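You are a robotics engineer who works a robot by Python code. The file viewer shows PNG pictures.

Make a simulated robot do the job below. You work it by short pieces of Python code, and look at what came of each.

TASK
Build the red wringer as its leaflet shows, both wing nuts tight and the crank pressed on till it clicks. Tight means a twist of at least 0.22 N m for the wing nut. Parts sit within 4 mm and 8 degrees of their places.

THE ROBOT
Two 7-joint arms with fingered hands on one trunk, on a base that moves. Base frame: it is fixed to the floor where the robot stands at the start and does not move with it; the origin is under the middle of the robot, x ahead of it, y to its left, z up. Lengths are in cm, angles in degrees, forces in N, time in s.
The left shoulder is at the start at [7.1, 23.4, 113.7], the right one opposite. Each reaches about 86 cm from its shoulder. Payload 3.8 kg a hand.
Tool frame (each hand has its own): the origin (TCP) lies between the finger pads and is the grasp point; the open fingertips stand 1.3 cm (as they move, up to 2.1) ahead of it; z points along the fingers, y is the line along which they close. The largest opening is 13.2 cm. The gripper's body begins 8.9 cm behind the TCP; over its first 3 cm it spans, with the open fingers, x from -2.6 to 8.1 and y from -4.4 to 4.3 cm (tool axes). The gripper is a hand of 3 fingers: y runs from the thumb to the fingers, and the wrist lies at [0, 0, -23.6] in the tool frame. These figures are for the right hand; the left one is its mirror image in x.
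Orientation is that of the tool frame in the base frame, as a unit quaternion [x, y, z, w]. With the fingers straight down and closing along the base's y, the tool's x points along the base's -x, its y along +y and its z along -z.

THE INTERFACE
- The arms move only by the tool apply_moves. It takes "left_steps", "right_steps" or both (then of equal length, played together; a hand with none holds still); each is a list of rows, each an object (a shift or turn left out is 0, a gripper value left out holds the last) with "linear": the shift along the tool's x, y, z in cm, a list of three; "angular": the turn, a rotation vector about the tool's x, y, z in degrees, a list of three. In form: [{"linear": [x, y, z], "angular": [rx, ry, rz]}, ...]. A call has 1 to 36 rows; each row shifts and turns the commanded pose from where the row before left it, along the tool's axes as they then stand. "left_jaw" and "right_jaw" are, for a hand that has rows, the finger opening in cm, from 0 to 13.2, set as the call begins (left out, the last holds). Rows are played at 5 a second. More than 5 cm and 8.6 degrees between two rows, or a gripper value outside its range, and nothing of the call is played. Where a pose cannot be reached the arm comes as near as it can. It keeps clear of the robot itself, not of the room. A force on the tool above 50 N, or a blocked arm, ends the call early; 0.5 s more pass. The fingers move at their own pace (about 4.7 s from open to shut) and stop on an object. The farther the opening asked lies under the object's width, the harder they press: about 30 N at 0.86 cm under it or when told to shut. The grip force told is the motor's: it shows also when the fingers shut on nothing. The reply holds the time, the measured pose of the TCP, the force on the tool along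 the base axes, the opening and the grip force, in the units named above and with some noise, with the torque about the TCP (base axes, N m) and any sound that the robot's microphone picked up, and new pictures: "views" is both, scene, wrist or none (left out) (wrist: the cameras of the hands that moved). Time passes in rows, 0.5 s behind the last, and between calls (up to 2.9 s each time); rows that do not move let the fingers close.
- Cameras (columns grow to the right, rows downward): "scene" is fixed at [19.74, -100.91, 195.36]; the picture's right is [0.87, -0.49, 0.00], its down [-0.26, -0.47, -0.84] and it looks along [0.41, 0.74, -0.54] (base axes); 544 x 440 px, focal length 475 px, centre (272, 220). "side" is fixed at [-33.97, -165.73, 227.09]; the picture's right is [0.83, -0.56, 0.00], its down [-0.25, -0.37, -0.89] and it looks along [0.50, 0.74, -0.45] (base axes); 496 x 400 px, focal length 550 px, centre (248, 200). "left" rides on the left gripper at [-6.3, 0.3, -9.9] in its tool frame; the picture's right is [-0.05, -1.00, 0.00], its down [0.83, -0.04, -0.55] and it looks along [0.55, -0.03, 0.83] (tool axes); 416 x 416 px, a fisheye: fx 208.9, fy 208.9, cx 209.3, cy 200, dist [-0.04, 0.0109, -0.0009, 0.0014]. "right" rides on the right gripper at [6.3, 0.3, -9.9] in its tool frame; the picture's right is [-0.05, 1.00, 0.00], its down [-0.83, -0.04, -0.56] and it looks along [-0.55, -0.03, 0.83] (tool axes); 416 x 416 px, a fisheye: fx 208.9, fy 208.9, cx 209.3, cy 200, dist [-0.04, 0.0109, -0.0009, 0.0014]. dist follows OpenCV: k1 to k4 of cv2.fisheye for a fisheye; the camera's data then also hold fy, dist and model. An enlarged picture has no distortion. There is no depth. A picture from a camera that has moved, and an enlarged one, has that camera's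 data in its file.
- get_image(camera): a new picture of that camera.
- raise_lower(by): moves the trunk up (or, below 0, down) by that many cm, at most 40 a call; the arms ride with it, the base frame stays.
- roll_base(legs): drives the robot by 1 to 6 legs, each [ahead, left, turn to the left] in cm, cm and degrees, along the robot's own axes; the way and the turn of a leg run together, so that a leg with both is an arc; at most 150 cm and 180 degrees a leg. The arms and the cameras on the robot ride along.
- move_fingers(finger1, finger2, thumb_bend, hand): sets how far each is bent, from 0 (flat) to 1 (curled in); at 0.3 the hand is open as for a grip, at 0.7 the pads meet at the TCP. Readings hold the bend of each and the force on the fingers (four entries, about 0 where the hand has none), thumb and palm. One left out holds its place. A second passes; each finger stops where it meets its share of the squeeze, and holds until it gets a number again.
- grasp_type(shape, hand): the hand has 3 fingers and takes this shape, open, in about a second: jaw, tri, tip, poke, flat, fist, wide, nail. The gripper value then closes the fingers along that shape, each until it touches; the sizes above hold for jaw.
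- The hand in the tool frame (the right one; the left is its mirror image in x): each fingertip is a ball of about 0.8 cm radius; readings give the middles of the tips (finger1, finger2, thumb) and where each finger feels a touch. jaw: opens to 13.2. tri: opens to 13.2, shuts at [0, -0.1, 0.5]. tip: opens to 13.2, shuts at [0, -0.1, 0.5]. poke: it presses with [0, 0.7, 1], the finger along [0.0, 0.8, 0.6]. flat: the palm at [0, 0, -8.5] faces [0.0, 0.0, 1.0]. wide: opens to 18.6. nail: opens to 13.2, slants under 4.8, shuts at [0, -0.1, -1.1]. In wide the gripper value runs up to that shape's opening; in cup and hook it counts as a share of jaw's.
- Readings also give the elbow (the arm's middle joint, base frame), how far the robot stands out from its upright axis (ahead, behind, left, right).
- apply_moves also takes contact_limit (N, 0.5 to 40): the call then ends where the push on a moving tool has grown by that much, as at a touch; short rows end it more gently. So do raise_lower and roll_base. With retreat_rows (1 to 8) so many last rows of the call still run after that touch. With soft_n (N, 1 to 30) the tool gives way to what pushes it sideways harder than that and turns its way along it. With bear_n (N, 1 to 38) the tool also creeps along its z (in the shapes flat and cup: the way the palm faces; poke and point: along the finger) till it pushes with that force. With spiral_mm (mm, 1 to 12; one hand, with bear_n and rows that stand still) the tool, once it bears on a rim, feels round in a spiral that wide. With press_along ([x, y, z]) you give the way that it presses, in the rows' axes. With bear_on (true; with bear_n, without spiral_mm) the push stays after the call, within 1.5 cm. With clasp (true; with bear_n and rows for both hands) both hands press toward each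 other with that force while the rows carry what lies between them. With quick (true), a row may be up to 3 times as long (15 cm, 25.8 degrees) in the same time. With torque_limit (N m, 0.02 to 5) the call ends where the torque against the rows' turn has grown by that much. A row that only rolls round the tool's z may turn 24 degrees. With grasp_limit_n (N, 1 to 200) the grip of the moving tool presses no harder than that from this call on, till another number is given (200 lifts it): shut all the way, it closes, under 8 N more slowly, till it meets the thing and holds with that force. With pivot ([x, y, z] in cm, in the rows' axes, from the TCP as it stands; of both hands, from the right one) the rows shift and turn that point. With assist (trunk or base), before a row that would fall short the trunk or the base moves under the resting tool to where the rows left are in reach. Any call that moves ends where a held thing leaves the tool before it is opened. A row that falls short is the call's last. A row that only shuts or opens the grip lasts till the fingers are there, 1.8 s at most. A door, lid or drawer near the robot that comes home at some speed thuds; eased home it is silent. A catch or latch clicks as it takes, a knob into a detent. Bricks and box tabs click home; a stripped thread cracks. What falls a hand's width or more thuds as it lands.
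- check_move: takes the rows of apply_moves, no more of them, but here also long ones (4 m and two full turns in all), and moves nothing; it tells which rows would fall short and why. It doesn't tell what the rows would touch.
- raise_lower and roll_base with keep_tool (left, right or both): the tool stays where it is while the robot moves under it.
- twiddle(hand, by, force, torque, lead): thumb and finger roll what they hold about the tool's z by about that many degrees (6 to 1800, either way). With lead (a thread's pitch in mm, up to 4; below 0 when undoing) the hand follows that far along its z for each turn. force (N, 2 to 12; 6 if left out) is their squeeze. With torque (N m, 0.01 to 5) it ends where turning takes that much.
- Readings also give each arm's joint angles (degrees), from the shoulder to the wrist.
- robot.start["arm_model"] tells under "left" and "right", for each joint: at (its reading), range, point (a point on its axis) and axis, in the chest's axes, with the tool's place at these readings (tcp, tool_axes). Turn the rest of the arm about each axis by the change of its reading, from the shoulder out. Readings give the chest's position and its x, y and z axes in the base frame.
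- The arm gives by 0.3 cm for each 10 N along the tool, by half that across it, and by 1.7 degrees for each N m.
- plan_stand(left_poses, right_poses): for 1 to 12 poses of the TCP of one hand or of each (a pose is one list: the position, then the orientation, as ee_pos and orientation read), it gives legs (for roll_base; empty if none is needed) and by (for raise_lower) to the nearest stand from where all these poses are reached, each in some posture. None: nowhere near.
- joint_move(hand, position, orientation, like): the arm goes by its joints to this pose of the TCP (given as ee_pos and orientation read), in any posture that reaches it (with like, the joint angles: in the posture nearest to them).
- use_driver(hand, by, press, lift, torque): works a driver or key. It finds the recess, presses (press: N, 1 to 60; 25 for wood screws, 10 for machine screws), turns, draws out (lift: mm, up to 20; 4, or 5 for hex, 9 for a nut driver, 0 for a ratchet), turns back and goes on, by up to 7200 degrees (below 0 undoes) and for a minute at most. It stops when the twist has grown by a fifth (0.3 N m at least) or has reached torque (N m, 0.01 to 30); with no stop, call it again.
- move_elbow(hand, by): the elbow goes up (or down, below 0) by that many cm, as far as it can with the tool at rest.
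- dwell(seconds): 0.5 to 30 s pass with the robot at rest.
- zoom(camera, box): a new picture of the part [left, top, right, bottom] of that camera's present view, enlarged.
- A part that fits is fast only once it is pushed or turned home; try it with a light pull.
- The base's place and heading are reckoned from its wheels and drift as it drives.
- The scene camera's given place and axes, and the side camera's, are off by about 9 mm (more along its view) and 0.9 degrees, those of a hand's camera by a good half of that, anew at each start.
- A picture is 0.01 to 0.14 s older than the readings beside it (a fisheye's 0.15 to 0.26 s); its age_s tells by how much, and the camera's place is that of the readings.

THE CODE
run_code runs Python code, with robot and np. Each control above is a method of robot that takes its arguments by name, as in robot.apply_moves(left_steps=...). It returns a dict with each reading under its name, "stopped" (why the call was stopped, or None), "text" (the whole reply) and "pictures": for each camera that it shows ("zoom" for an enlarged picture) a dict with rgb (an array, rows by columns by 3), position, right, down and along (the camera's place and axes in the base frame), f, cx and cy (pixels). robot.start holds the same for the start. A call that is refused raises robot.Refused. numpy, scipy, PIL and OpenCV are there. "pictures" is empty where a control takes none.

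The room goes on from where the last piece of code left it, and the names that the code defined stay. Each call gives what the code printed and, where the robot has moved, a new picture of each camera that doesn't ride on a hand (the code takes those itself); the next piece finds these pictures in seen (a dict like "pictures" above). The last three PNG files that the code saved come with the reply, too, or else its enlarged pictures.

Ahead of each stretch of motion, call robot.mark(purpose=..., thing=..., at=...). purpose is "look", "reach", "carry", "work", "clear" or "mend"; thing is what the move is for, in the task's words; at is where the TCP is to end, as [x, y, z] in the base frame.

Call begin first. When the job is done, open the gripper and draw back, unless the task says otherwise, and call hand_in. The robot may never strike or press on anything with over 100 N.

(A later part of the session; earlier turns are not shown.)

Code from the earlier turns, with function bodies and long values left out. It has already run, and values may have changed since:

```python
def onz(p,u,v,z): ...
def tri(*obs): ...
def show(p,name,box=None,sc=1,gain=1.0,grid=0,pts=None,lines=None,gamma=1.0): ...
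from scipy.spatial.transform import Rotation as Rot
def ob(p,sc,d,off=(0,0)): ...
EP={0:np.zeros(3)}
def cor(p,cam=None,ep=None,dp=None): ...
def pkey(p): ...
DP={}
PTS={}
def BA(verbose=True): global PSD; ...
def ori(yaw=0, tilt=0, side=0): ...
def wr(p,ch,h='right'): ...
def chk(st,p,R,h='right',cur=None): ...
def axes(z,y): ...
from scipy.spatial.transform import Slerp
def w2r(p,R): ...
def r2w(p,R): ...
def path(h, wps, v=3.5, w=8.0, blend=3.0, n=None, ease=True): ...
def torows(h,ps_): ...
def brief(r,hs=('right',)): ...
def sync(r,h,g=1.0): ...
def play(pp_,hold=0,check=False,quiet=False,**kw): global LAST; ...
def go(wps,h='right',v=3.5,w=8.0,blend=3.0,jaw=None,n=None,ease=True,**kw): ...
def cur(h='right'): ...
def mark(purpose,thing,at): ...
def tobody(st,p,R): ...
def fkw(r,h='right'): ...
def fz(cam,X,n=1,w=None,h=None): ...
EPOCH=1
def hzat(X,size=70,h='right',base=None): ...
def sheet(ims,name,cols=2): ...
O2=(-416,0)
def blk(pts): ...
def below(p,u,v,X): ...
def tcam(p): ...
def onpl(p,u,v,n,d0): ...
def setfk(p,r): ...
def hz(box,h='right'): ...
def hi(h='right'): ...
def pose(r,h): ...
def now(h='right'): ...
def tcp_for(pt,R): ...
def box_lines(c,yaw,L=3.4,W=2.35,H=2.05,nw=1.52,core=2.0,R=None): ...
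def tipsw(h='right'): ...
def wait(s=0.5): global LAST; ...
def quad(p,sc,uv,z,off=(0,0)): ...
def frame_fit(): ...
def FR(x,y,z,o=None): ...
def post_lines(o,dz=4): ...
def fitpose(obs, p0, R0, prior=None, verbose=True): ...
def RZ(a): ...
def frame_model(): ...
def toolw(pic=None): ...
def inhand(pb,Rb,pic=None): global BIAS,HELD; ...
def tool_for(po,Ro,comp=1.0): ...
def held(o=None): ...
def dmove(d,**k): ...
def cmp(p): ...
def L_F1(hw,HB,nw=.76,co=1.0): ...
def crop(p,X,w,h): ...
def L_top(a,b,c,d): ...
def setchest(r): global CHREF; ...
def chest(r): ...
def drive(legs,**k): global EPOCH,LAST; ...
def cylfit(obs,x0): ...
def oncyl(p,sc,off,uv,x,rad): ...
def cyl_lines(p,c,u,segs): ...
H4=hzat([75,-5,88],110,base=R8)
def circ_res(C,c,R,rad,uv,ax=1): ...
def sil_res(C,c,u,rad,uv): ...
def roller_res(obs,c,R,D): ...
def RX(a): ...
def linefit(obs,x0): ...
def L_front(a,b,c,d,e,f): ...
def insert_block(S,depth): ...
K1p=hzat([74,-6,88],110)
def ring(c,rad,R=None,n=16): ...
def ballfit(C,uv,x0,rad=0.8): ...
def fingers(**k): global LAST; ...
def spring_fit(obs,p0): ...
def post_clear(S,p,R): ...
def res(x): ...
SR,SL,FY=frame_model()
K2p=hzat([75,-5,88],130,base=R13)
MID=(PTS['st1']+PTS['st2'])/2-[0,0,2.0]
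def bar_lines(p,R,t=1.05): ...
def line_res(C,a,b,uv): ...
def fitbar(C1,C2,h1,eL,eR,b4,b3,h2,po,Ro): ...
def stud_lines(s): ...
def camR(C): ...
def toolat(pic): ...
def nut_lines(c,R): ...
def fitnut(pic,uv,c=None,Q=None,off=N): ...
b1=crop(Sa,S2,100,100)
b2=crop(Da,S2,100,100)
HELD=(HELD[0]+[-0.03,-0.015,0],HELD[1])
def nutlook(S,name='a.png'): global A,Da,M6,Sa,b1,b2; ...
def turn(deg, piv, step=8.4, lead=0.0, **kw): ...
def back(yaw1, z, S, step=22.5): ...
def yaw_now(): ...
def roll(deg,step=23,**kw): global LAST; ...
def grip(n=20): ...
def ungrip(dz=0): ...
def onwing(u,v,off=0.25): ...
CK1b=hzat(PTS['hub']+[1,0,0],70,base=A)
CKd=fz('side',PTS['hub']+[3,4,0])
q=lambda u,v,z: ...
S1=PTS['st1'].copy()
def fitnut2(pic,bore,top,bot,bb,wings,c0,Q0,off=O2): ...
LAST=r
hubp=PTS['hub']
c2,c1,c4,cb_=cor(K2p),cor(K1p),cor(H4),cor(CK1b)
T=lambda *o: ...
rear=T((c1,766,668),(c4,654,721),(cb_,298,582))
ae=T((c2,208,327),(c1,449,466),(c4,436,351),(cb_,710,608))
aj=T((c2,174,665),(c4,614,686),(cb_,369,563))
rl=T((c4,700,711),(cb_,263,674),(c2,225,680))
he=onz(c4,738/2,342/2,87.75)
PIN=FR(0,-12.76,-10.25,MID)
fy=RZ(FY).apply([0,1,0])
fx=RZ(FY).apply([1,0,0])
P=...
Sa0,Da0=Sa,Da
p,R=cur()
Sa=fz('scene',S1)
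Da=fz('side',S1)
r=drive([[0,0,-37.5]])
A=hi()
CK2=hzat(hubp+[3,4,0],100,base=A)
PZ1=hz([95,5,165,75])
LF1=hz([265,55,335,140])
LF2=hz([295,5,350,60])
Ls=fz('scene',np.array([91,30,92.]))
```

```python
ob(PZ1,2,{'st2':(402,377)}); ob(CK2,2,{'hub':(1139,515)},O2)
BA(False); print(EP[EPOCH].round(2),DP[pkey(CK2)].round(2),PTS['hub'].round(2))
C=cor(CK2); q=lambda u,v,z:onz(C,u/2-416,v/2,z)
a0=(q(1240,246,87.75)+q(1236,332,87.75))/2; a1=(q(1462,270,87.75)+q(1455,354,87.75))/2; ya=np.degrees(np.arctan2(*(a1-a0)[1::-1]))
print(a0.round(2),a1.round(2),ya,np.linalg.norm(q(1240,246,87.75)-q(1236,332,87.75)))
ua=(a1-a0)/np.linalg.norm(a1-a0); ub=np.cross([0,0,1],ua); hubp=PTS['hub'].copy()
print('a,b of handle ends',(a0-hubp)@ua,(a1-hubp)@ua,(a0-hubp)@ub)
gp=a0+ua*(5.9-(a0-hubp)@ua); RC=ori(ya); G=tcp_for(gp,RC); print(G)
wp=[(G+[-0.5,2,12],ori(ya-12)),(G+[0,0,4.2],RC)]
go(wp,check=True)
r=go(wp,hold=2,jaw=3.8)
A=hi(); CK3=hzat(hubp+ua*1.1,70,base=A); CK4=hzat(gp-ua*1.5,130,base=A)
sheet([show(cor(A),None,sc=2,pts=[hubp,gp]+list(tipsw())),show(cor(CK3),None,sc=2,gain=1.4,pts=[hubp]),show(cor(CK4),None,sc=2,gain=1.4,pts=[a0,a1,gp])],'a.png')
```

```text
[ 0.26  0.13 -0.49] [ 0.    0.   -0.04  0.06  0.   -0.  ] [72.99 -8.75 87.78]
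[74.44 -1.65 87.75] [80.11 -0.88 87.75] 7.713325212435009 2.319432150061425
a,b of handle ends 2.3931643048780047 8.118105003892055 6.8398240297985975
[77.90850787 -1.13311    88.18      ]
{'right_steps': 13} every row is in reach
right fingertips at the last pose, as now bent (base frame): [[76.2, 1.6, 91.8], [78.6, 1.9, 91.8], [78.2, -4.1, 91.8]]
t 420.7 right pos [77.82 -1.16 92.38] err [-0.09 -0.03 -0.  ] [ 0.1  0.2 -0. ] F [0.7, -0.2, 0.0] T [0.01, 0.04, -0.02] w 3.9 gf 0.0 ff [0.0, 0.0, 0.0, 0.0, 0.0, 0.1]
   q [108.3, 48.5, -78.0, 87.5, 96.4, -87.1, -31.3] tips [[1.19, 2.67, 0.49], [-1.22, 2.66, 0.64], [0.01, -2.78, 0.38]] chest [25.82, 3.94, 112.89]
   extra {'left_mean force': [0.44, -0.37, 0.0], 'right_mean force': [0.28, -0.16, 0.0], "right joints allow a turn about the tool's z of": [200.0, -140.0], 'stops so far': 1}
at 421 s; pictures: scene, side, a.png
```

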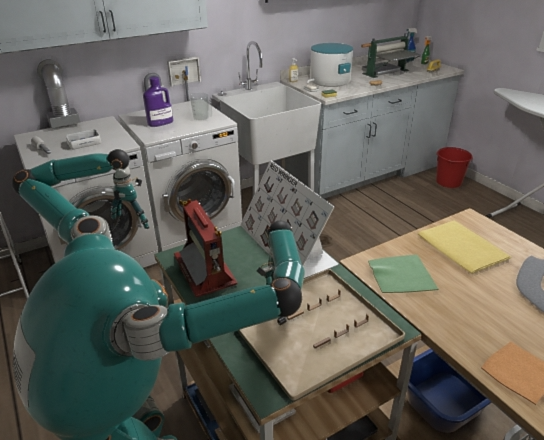

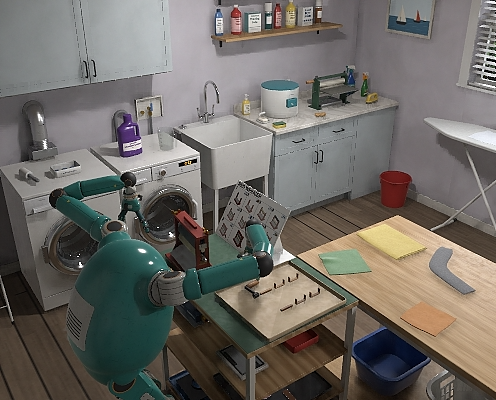

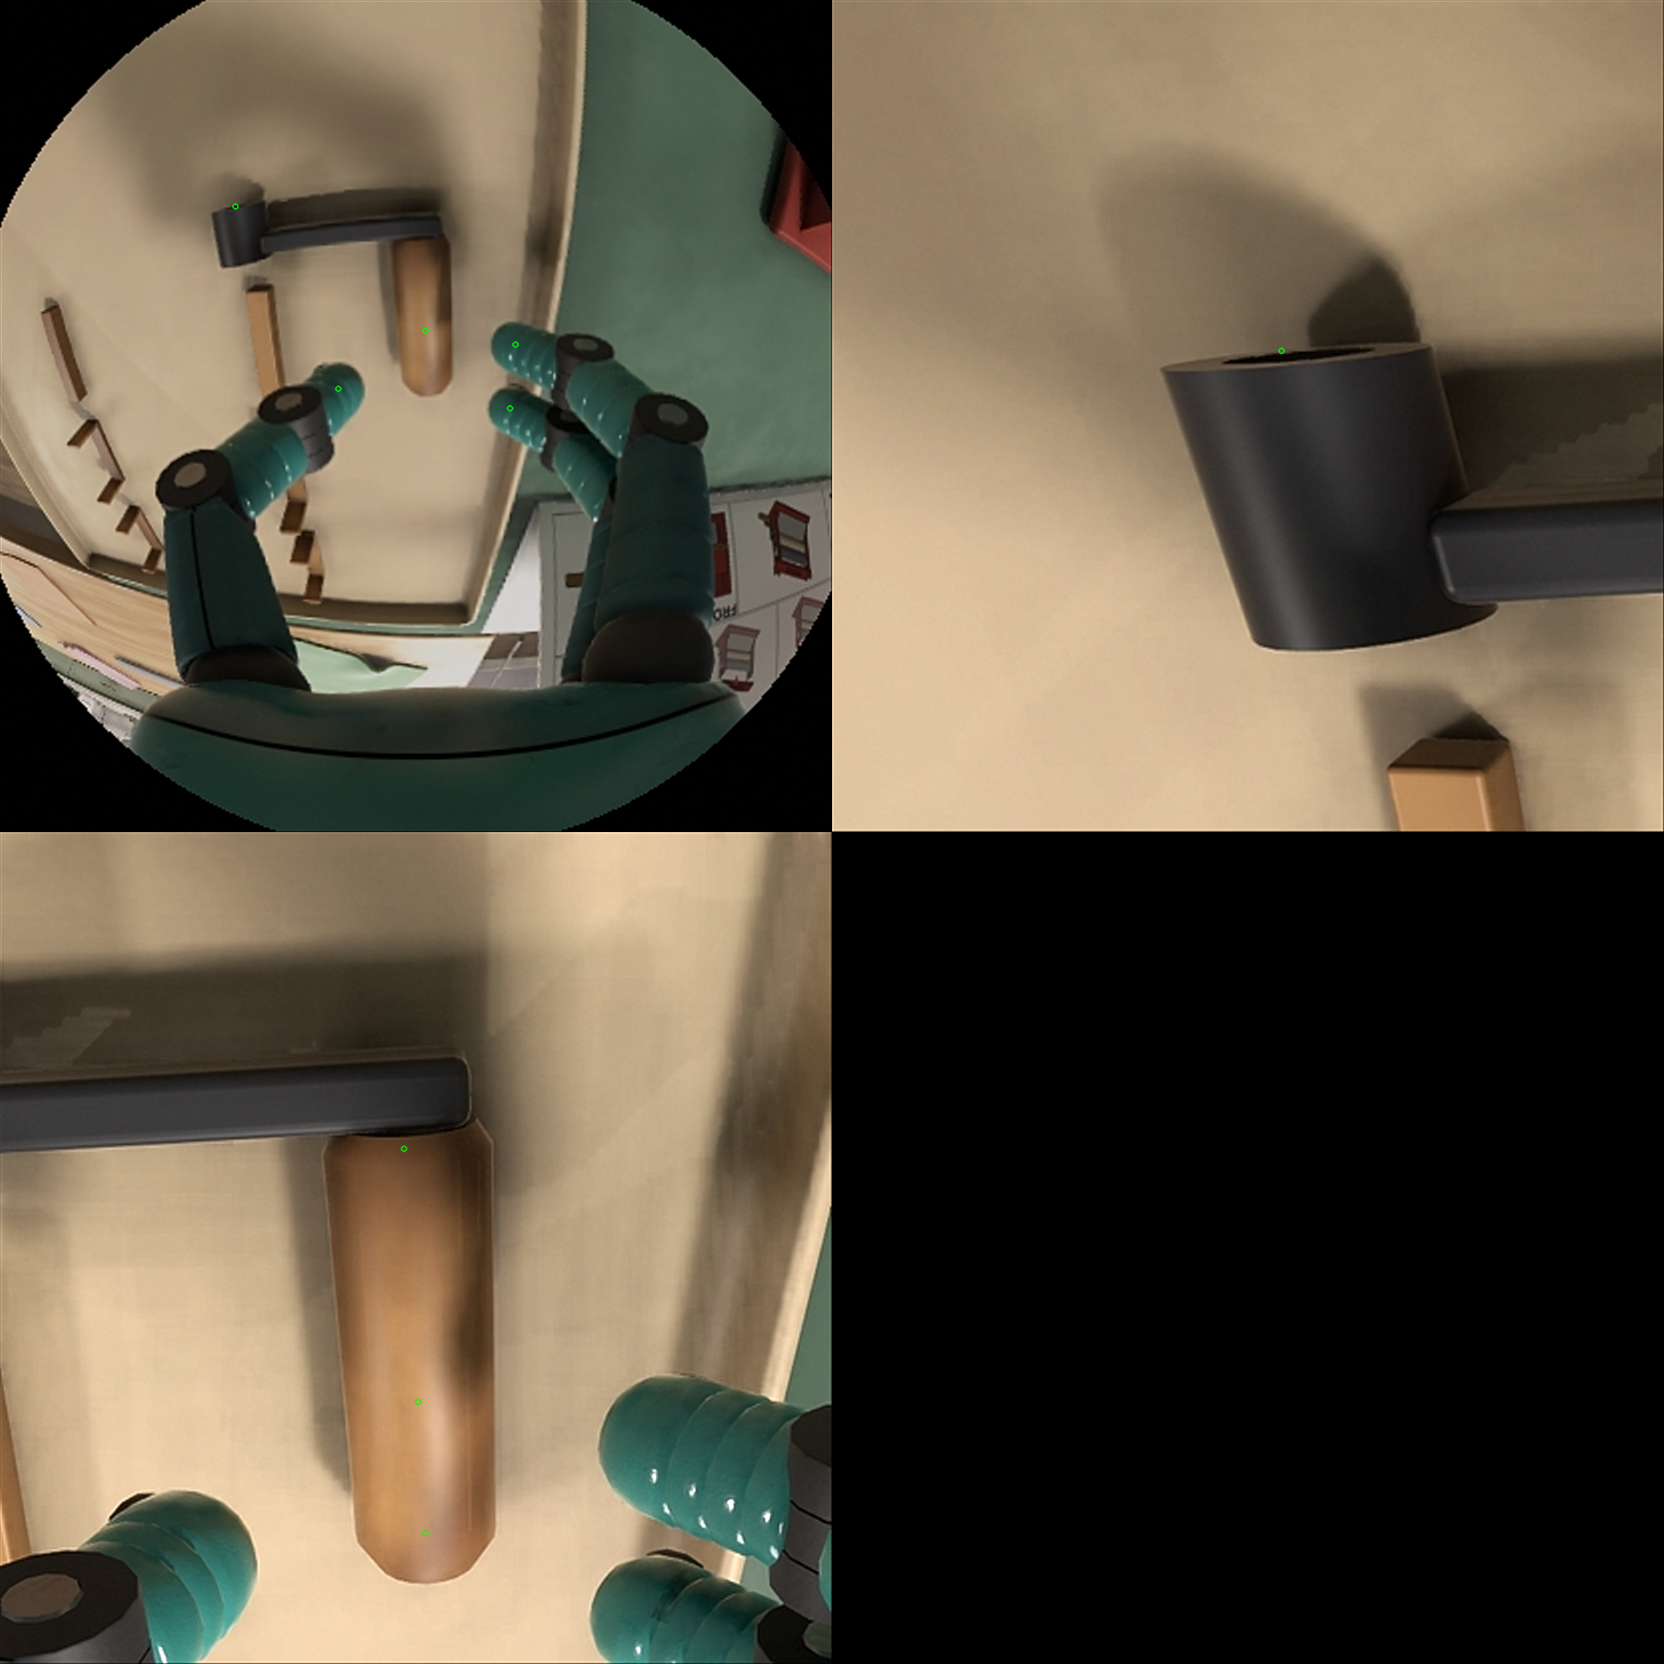

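```python
ob(CK3,2,{'hub':(1298,357),'rear':(1375,623),'aj':(1443,555)},O2)
ob(CK4,2,{'ha0':(408,315),'ha1':(427,704),'ae':(469,259)})
ob(CK2,2,{'ha0':(1238,289),'ha1':(1458.5,312),'rear':(1219,519),'ae':(1210,263)},O2)
ob(CK1b,2,{'rear':(298,582),'ae':(710,608),'aj':(369,563),'ha0':(636,648)})
ob(K2p,2,{'ae':(208,327)}); ob(H4,2,{'rear':(654,721),'ae':(436,351)}); ob(K1p,2,{'rear':(766,668),'ae':(449,466)})
BA(True)
for k in('hub','rear','aj','ae','ha0','ha1'): print(k,PTS[k].round(2),PSD[k].round(2))
hubp=PTS['hub'].copy(); a0,a1=PTS['ha0'].copy(),PTS['ha1'].copy(); ya=np.degrees(np.arctan2(*(a1-a0)[1::-1])); print(ya,np.degrees(np.arctan2(*(PTS['rear']-hubp)[1::-1])),np.degrees(np.arctan2(*(PTS['ae']-PTS['aj'])[1::-1])))
print({k:RZ(-ya).apply(PTS[k]-hubp).round(2) for k in('rear','aj','ae','ha0','ha1')})
```

```text
cost 222.9 1191 537
  res k2d ('scene', np.float64(19.74)) [ 2.1 -0.1]
  res k1a ('right', np.float64(29.05)) [ 2. -0.]
  res sL2 ('right', np.float64(29.05)) [-2.   0.6]
  res w1c ('right', np.float64(74.61)) [-2.3 -0.8]
  res w2c ('right', np.float64(74.61)) [-2.6  0.3]
  res st1 ('right', np.float64(55.28)) [1.8 1.6]
  res w1d ('right', np.float64(63.29)) [-0.1 -2.1]
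  res w1a ('right', np.float64(63.29)) [ 0.6 -3.5]
  res aj ('right', np.float64(78.01)) [-0.4 -5.5]
  res hub ('right', np.float64(74.54)) [ 0.4 -1.9]
scene [-0.24 -0.21 -1.88 -0.67 -0.04  0.69] [0.15 0.12 0.1  0.04 0.06 0.04]
side [-0.05 -0.24 -0.16  0.42 -0.15  0.19] [0.23 0.16 0.14 0.04 0.06 0.04]
left [ 0.02 -0.04  0.63  0.87 -0.65  0.06] [0.12 0.16 0.14 0.24 0.16 0.16]
right [-0.13  0.03 -0.68  0.02 -0.56  0.2 ] [0.02 0.04 0.05 0.03 0.03 0.04]
ep 1 [0.02 0.91 0.56] [0.06 0.08 0.08]
ep 2 [0.07 1.1  1.  ] [0.06 0.08 0.07]
ep 3 [0.19 0.65 0.31] [0.06 0.07 0.07]
ep 4 [-0.    1.1   0.81] [0.07 0.08 0.09]
ep 5 [ 0.28  0.13 -0.31] [0.07 0.08 0.14]
hub [73.09 -8.67 87.69] [0.06 0.07 0.07]
rear [75.3  -8.37 87.72] [0.06 0.08 0.07]
aj [74.58 -7.49 88.12] [0.06 0.08 0.08]
ae [73.69 -0.94 88.15] [0.06 0.08 0.07]
ha0 [74.5  -1.61 87.65] [0.06 0.08 0.08]
ha1 [80.2  -0.83 87.74] [0.07 0.09 0.11]
7.805287326909782 7.757780784323262 97.7565414530948
{'rear': array([ 2.22, -0.  ,  0.03]), 'aj': array([1.63, 0.97, 0.42]), 'ae': array([1.64, 7.58, 0.45]), 'ha0': array([ 2.35,  6.8 , -0.04]), 'ha1': array([8.11, 6.8 , 0.05])}
at 421 s; pictures: none, as the robot has not moved
```

```python
RK=RZ(ya); gp=hubp+RK.apply([5.8,6.8,-0.03]); RC=ori(ya); G=tcp_for(gp,RC)-(toolw(CK3)[0]-now()[0])
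r=go([(cmp(G),RC)],v=1.3,contact_limit=4)
print((now()[0]-G).round(2))
if not r['stopped']:
    r=go([],jaw=1.0,hold=2,grasp_limit_n=30)
    A0=hi(); CK5=hzat(hubp+RK.apply([1.1,0,0]),80,base=A0); CK6=hzat(hubp+RK.apply([4,6,0]),150,base=A0)
    inhand(hubp,RK,CK3)
    sheet([show(cor(A0),None,sc=2,pts=[hubp,gp]+list(tipsw())),show(cor(CK5),None,sc=2,gain=1.4,pts=[hubp,PTS['rear']]),show(cor(CK6),None,sc=2,gain=1.4,pts=[a0,a1,PTS['ae']])],'a.png')
```

```text
t 422.9 right pos [77.96 -1.05 88.11] err [-0.05  0.   -0.  ] [ 0.1  0.2 -0.1] F [0.2, 0.3, -1.0] T [-0.01, 0.02, 0.02] w 3.9 gf 0.1 ff [0.0, 0.1, 0.0, 0.0, 0.1, 0.0]
   q [104.4, 47.0, -79.2, 87.1, 93.0, -83.7, -31.0] tips [[1.19, 2.67, 0.49], [-1.22, 2.66, 0.64], [0.01, -2.78, 0.38]] chest [25.82, 3.93, 112.89]
   extra {"right joints allow a turn about the tool's z of": [200.0, -140.0], 'stops so far': 1}
[ 0.04  0.03 -0.  ]
t 424.1 right pos [77.91 -1.07 88.02] err [-0.1  -0.02 -0.09] [ 0.1  0.2 -0. ] F [0.7, -0.1, -0.8] T [0.02, -0.02, 0.05] w 2.11 gf 30.6 ff [12.8, 13.3, 0.1, 0.0, 26.1, 0.0]
   q [104.3, 47.0, -79.2, 87.2, 92.9, -83.7, -31.0] tips [[1.24, 1.63, 0.36], [-1.15, 1.65, 0.44], [-0.01, -1.61, 0.3]] chest [25.83, 3.93, 112.89]
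   extra {'left_mean force': [-0.07, 0.08, -0.06], 'right_mean force': [-0.19, -0.06, 0.36], 'right_touch': [[1.07, 1.12, 0.42], [-1.21, 1.12, 0.3], [0.01, -1.1, 0.35]], "right joints allow a turn about the tool's z of": [200.0, -140.0], 'stops so far': 1}
held [ 5.79 -6.86  0.32] bias [-0.01 -0.01 -0.02]
at 424 s; pictures: scene, side, a.png
```

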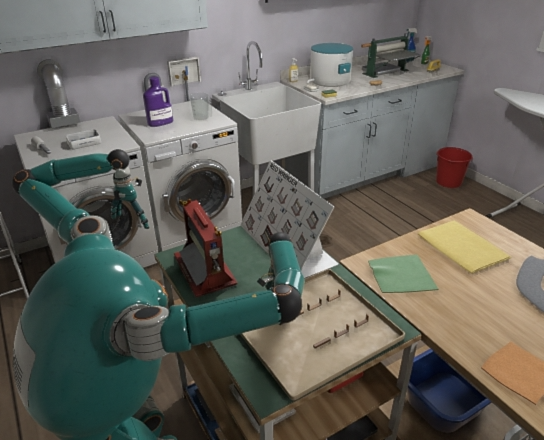

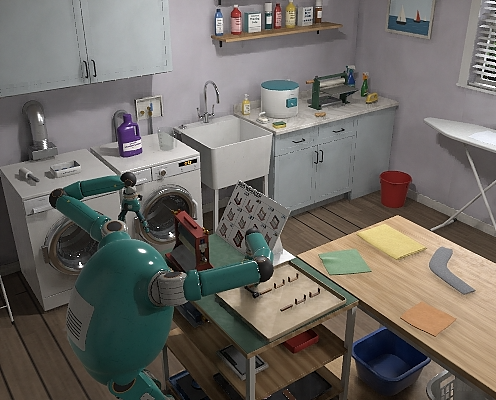

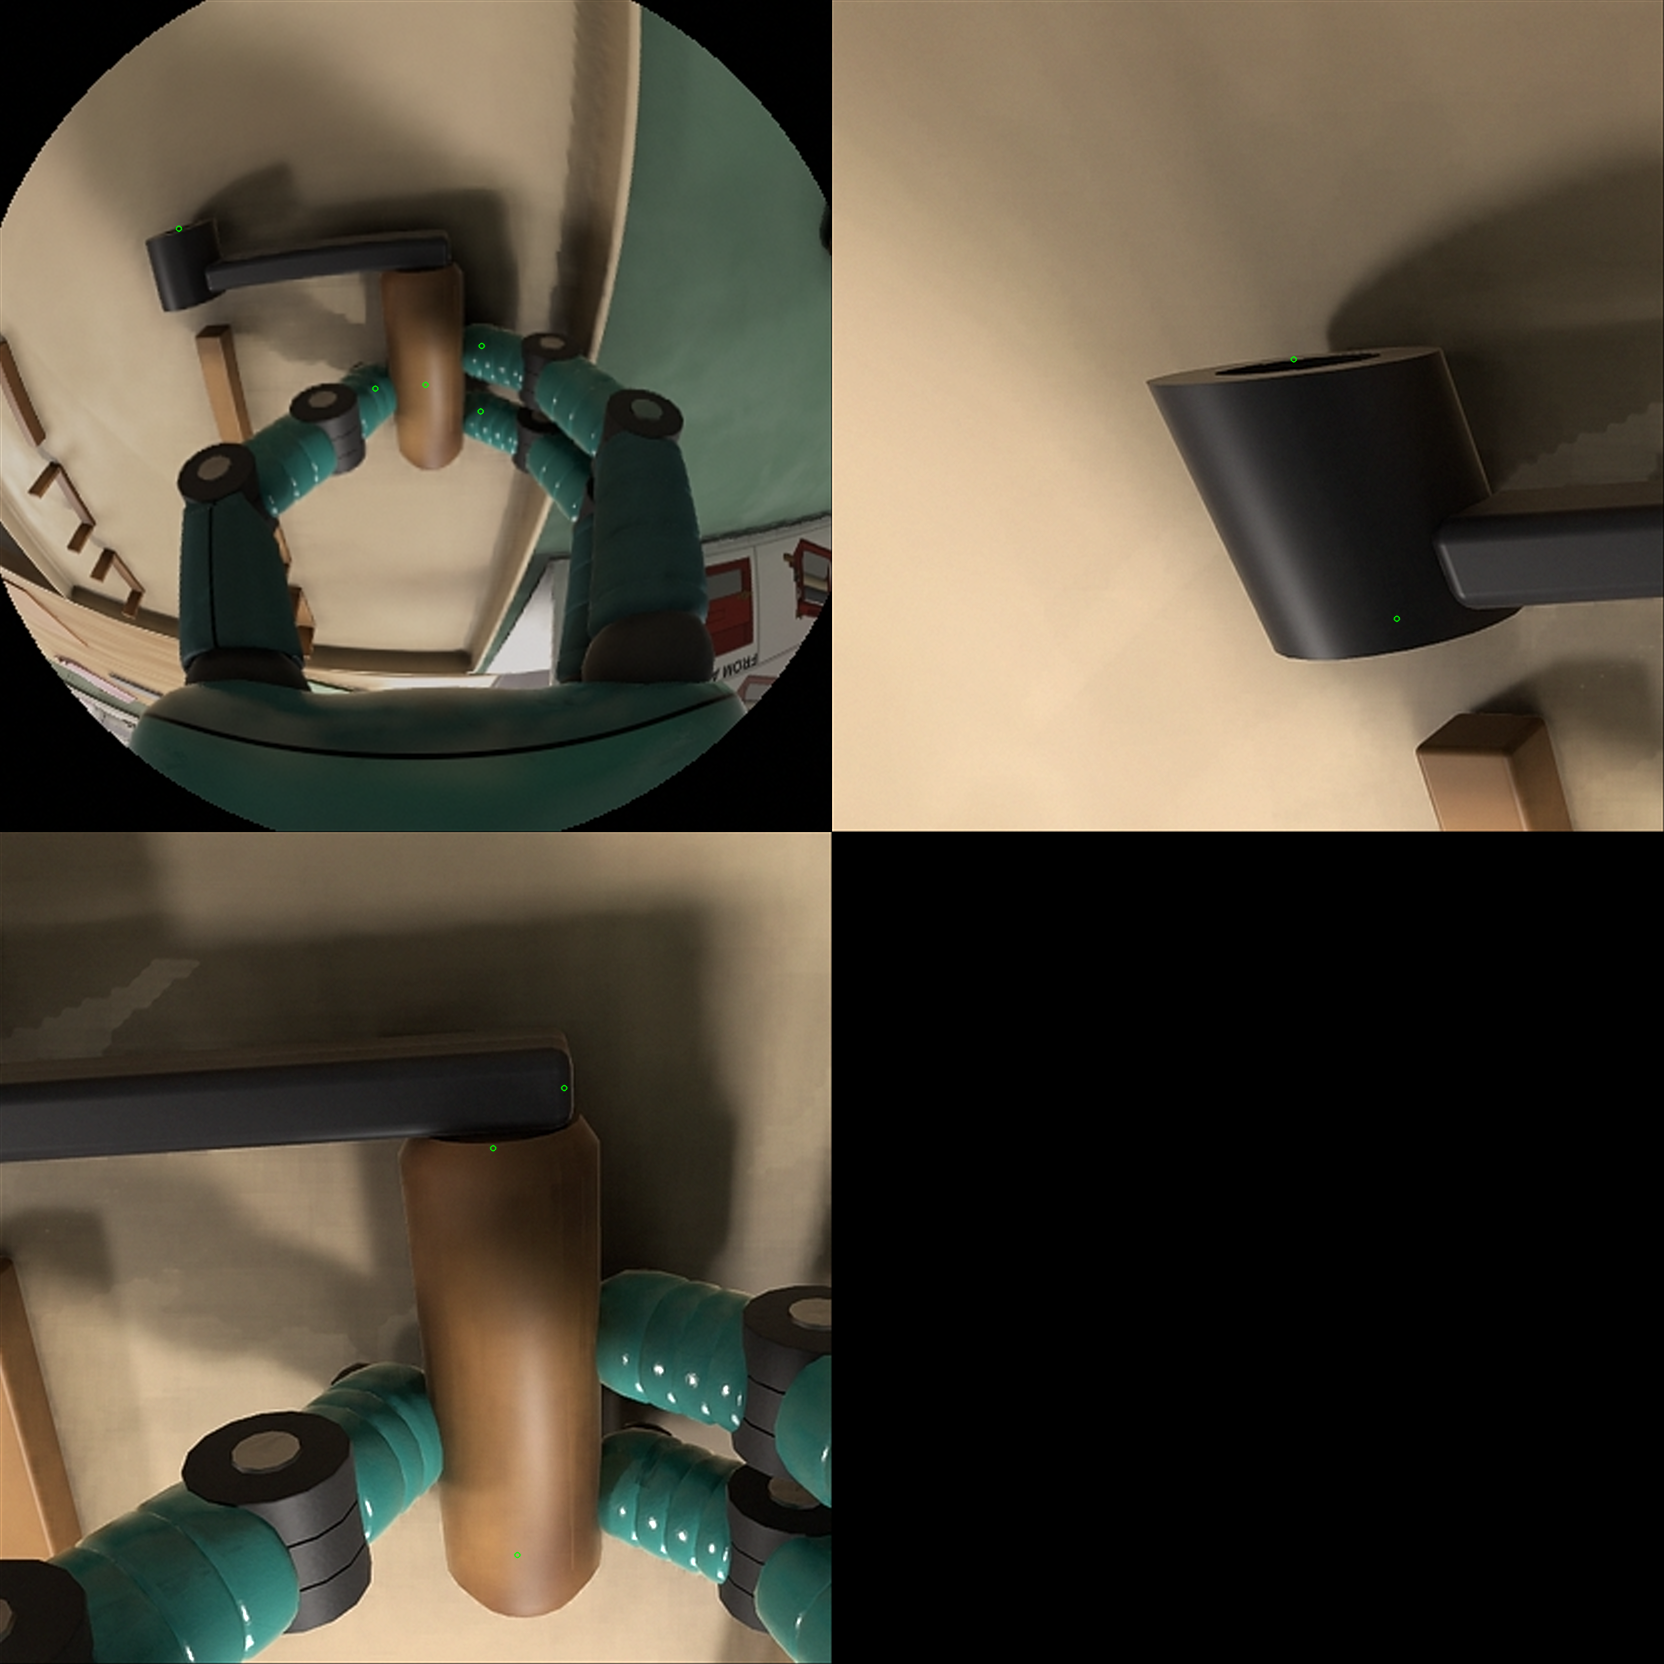

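```python
MID=(PTS['st1']+PTS['st2'])/2-[0,0,2.0]; PIN=FR(0,-12.76,-10.25,MID); print(PIN)
def RKT(phi): return Rot.from_rotvec(np.radians(phi)*fy)*RZ(FY-90)
print(RKT(45).as_matrix().round(2))
pre=tool_for(PIN-4.2*fy,RKT(45),comp=0); on=tool_for(PIN,RKT(45),comp=0); print(pre[0],on[0],pre[0]+pre[1].apply([0,0,-23.6]))
p,R=cur()
sl=Slerp([0,1],Rot.concatenate([R,pre[1]]))
wp=[(p+[0,0,4.5],R),(np.array([73,0.5,97.]),sl(0.45)),(pre[0]-2.5*fy+[0,0,2.0],sl(0.92)),pre]
go(wp+[on],check=True)
ps=[r2w(*x) for x in path('right',wp)]
print(np.array([np.r_[P_+R_.apply(HELD[0]),(P_+R_.apply([0,5.7,-4.3]))[2],P_+R_.apply([8.1,0,-10])] for P_,R_ in ps]).round(1))
```

```text
[63.47852542 16.71516123 96.53841383]
[[-0.07  0.71  0.71]
 [-1.   -0.05 -0.05]
 [ 0.   -0.71  0.71]]
[67.84675702  6.40417236 91.92106351] [68.13998857 10.59392357 91.92106351] [ 84.46139697   5.1542736  108.63487493]
{'right_steps': 18} every row is in reach
right fingertips at the last pose, as now bent (base frame): [[68.8, 11.6, 90.4], [68.7, 9.2, 90.4], [66.5, 10.6, 92.7]]
[[ 73.2  -8.6  89.5  94.1  70.   -2.2  99.8]
 [ 72.7  -8.4  92.1  96.4  69.8  -1.6 102.3]
 [ 71.3  -7.7  93.7  97.4  69.6  -0.3 103.8]
 [ 69.8  -6.7  94.9  97.8  69.4   1.3 104.7]
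 [ 68.4  -5.6  96.2  98.1  69.3   2.8 105.6]
 [ 67.2  -4.4  97.4  98.4  69.4   4.2 106.3]
 [ 66.   -3.1  98.6  98.7  69.7   5.5 107. ]
 [ 65.1  -1.8  99.6  98.9  70.1   6.7 107.5]
 [ 64.2  -0.3 100.   98.4  70.5   7.9 107.3]
 [ 63.5   1.3 100.   97.6  71.    9.  106.6]
 [ 62.9   2.9  99.8  96.7  71.6  10.  105.8]
 [ 62.5   4.5  99.6  95.8  72.2  10.7 104.9]
 [ 62.2   6.1  99.4  95.   72.8  11.3 103.9]
 [ 62.1   7.6  99.   94.1  73.3  11.8 102.9]
 [ 62.2   9.4  98.3  93.   74.1  12.4 101.5]
 [ 62.8  11.4  97.3  91.8  74.9  13.3 100. ]
 [ 63.2  12.5  96.6  90.9  75.5  14.   99. ]]
at 424 s; pictures: scene, side
```

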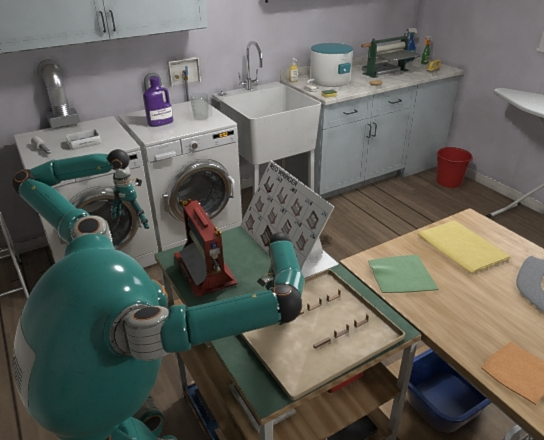

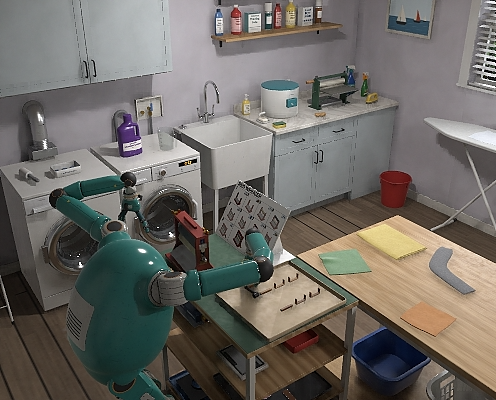

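```python
mark('carry','crank',on[0])
r=go(wp[:2],v=2.5,hold=1)
A=hi(); sheet([show(cor(A0),None,sc=2),show(cor(A),None,sc=2,pts=[held()[0]])],'a.png')
```

```text
t 426.7 right pos [73.04  0.47 96.95] err [ 0.04 -0.03 -0.05] [-0.3  0.1 -0.1] F [-0.2, -1.0, -1.6] T [0.01, 0.0, 0.01] w 2.11 gf 29.4 ff [12.8, 13.2, 0.1, 0.0, 25.6, 0.0]
   q [115.6, 37.4, -82.0, 69.8, 114.6, -106.3, 8.9] tips [[1.24, 1.63, 0.36], [-1.15, 1.65, 0.44], [-0.01, -1.61, 0.3]] chest [25.82, 3.88, 112.67]
   extra {'right_touch': [[1.22, 1.09, 0.38], [-1.21, 1.1, 0.3], [-0.06, -1.11, 0.34]], "right joints allow a turn about the tool's z of": [190.0, -180.0], 'stops so far': 1}
at 427 s; pictures: scene, side, a.png
```

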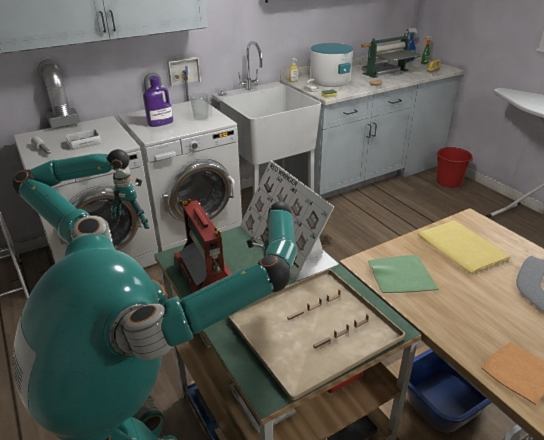

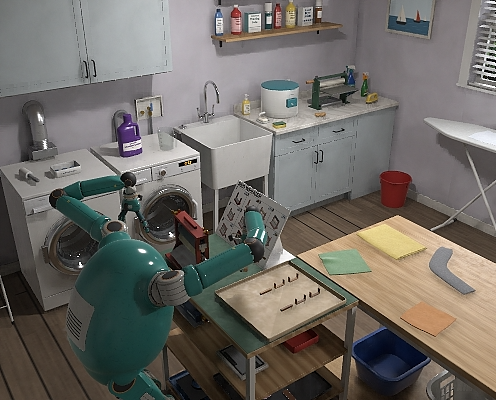

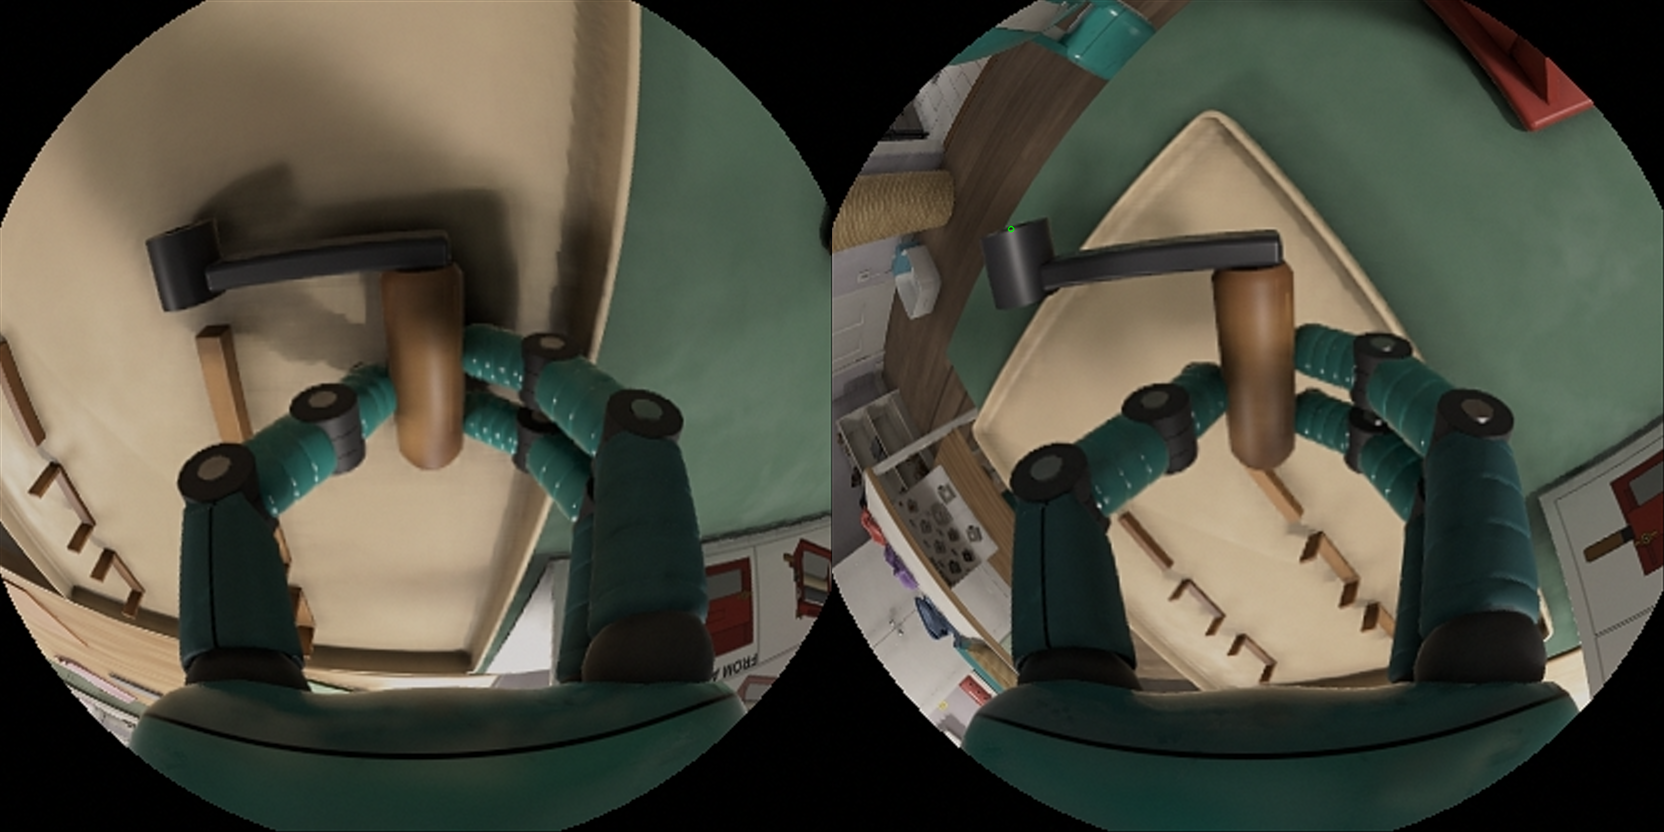

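```python
PS=fz('scene',PIN); PD=fz('side',PIN)
bs=crop(PS,PIN,104,104); bd=crop(PD,PIN,104,104)
pre=tool_for(PIN-3.5*fy,RKT(45),comp=0)
r=go([wp[2],pre],v=2.5,hold=2); print(r['right_elbow'])
A=hi(); CK7=hzat(PIN-2.8*fy,110,base=A); CK8=hzat(held()[0]+held()[1].apply([4,6,0]),150,base=A)
Sa=fz('scene',PIN); Da=fz('side',PIN)
sheet([show(cor(A),None,sc=2,pts=[held()[0],PIN,PIN-2*fy,PTS['tc2'],PTS['pl4']]),show(cor(CK7),None,sc=2,gain=1.4,pts=[held()[0],PIN,PIN-2*fy]),show(cor(CK8),None,sc=2,gain=1.4)],'a.png')
sheet([show(cor(PS),None,box=bs,sc=8,gain=1.3,pts=[PIN,PIN-2*fy]),show(cor(PD),None,box=bd,sc=8,gain=1.3,pts=[PIN,PIN-2*fy]),show(cor(Sa),None,box=bs,sc=8,gain=1.3,pts=[PIN,PIN-2*fy]),show(cor(Da),None,box=bd,sc=8,gain=1.3,pts=[PIN,PIN-2*fy])],'b.png')
```

```text
box [212, 160, 316, 264]
box [185, 137, 289, 241]
t 429.2 right pos [67.89  7.16 91.87] err [-0.01  0.06 -0.05] [ 0.3 -0.   0.1] F [-0.4, 0.3, -1.1] T [0.01, -0.03, -0.03] w 2.11 gf 29.8 ff [13.0, 13.2, 0.0, 0.0, 25.4, 0.0]
   q [109.2, 27.2, -88.4, 54.0, 137.4, -103.6, 57.9] tips [[1.24, 1.63, 0.36], [-1.15, 1.65, 0.44], [-0.01, -1.61, 0.3]] chest [25.87, 4.02, 112.86]
   extra {'left_mean force': [-0.15, -0.2, -0.22], 'right_mean force': [0.64, -0.27, -1.04], 'right_touch': [[1.23, 1.1, 0.37], [-1.21, 1.13, 0.27], [-0.05, -1.11, 0.28]], "right joints allow a turn about the tool's z of": [120.0, -240.0], 'stops so far': 1}
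[64.53, -15.88, 113.48]
at 429 s; pictures: scene, side, a.png, b.png
```

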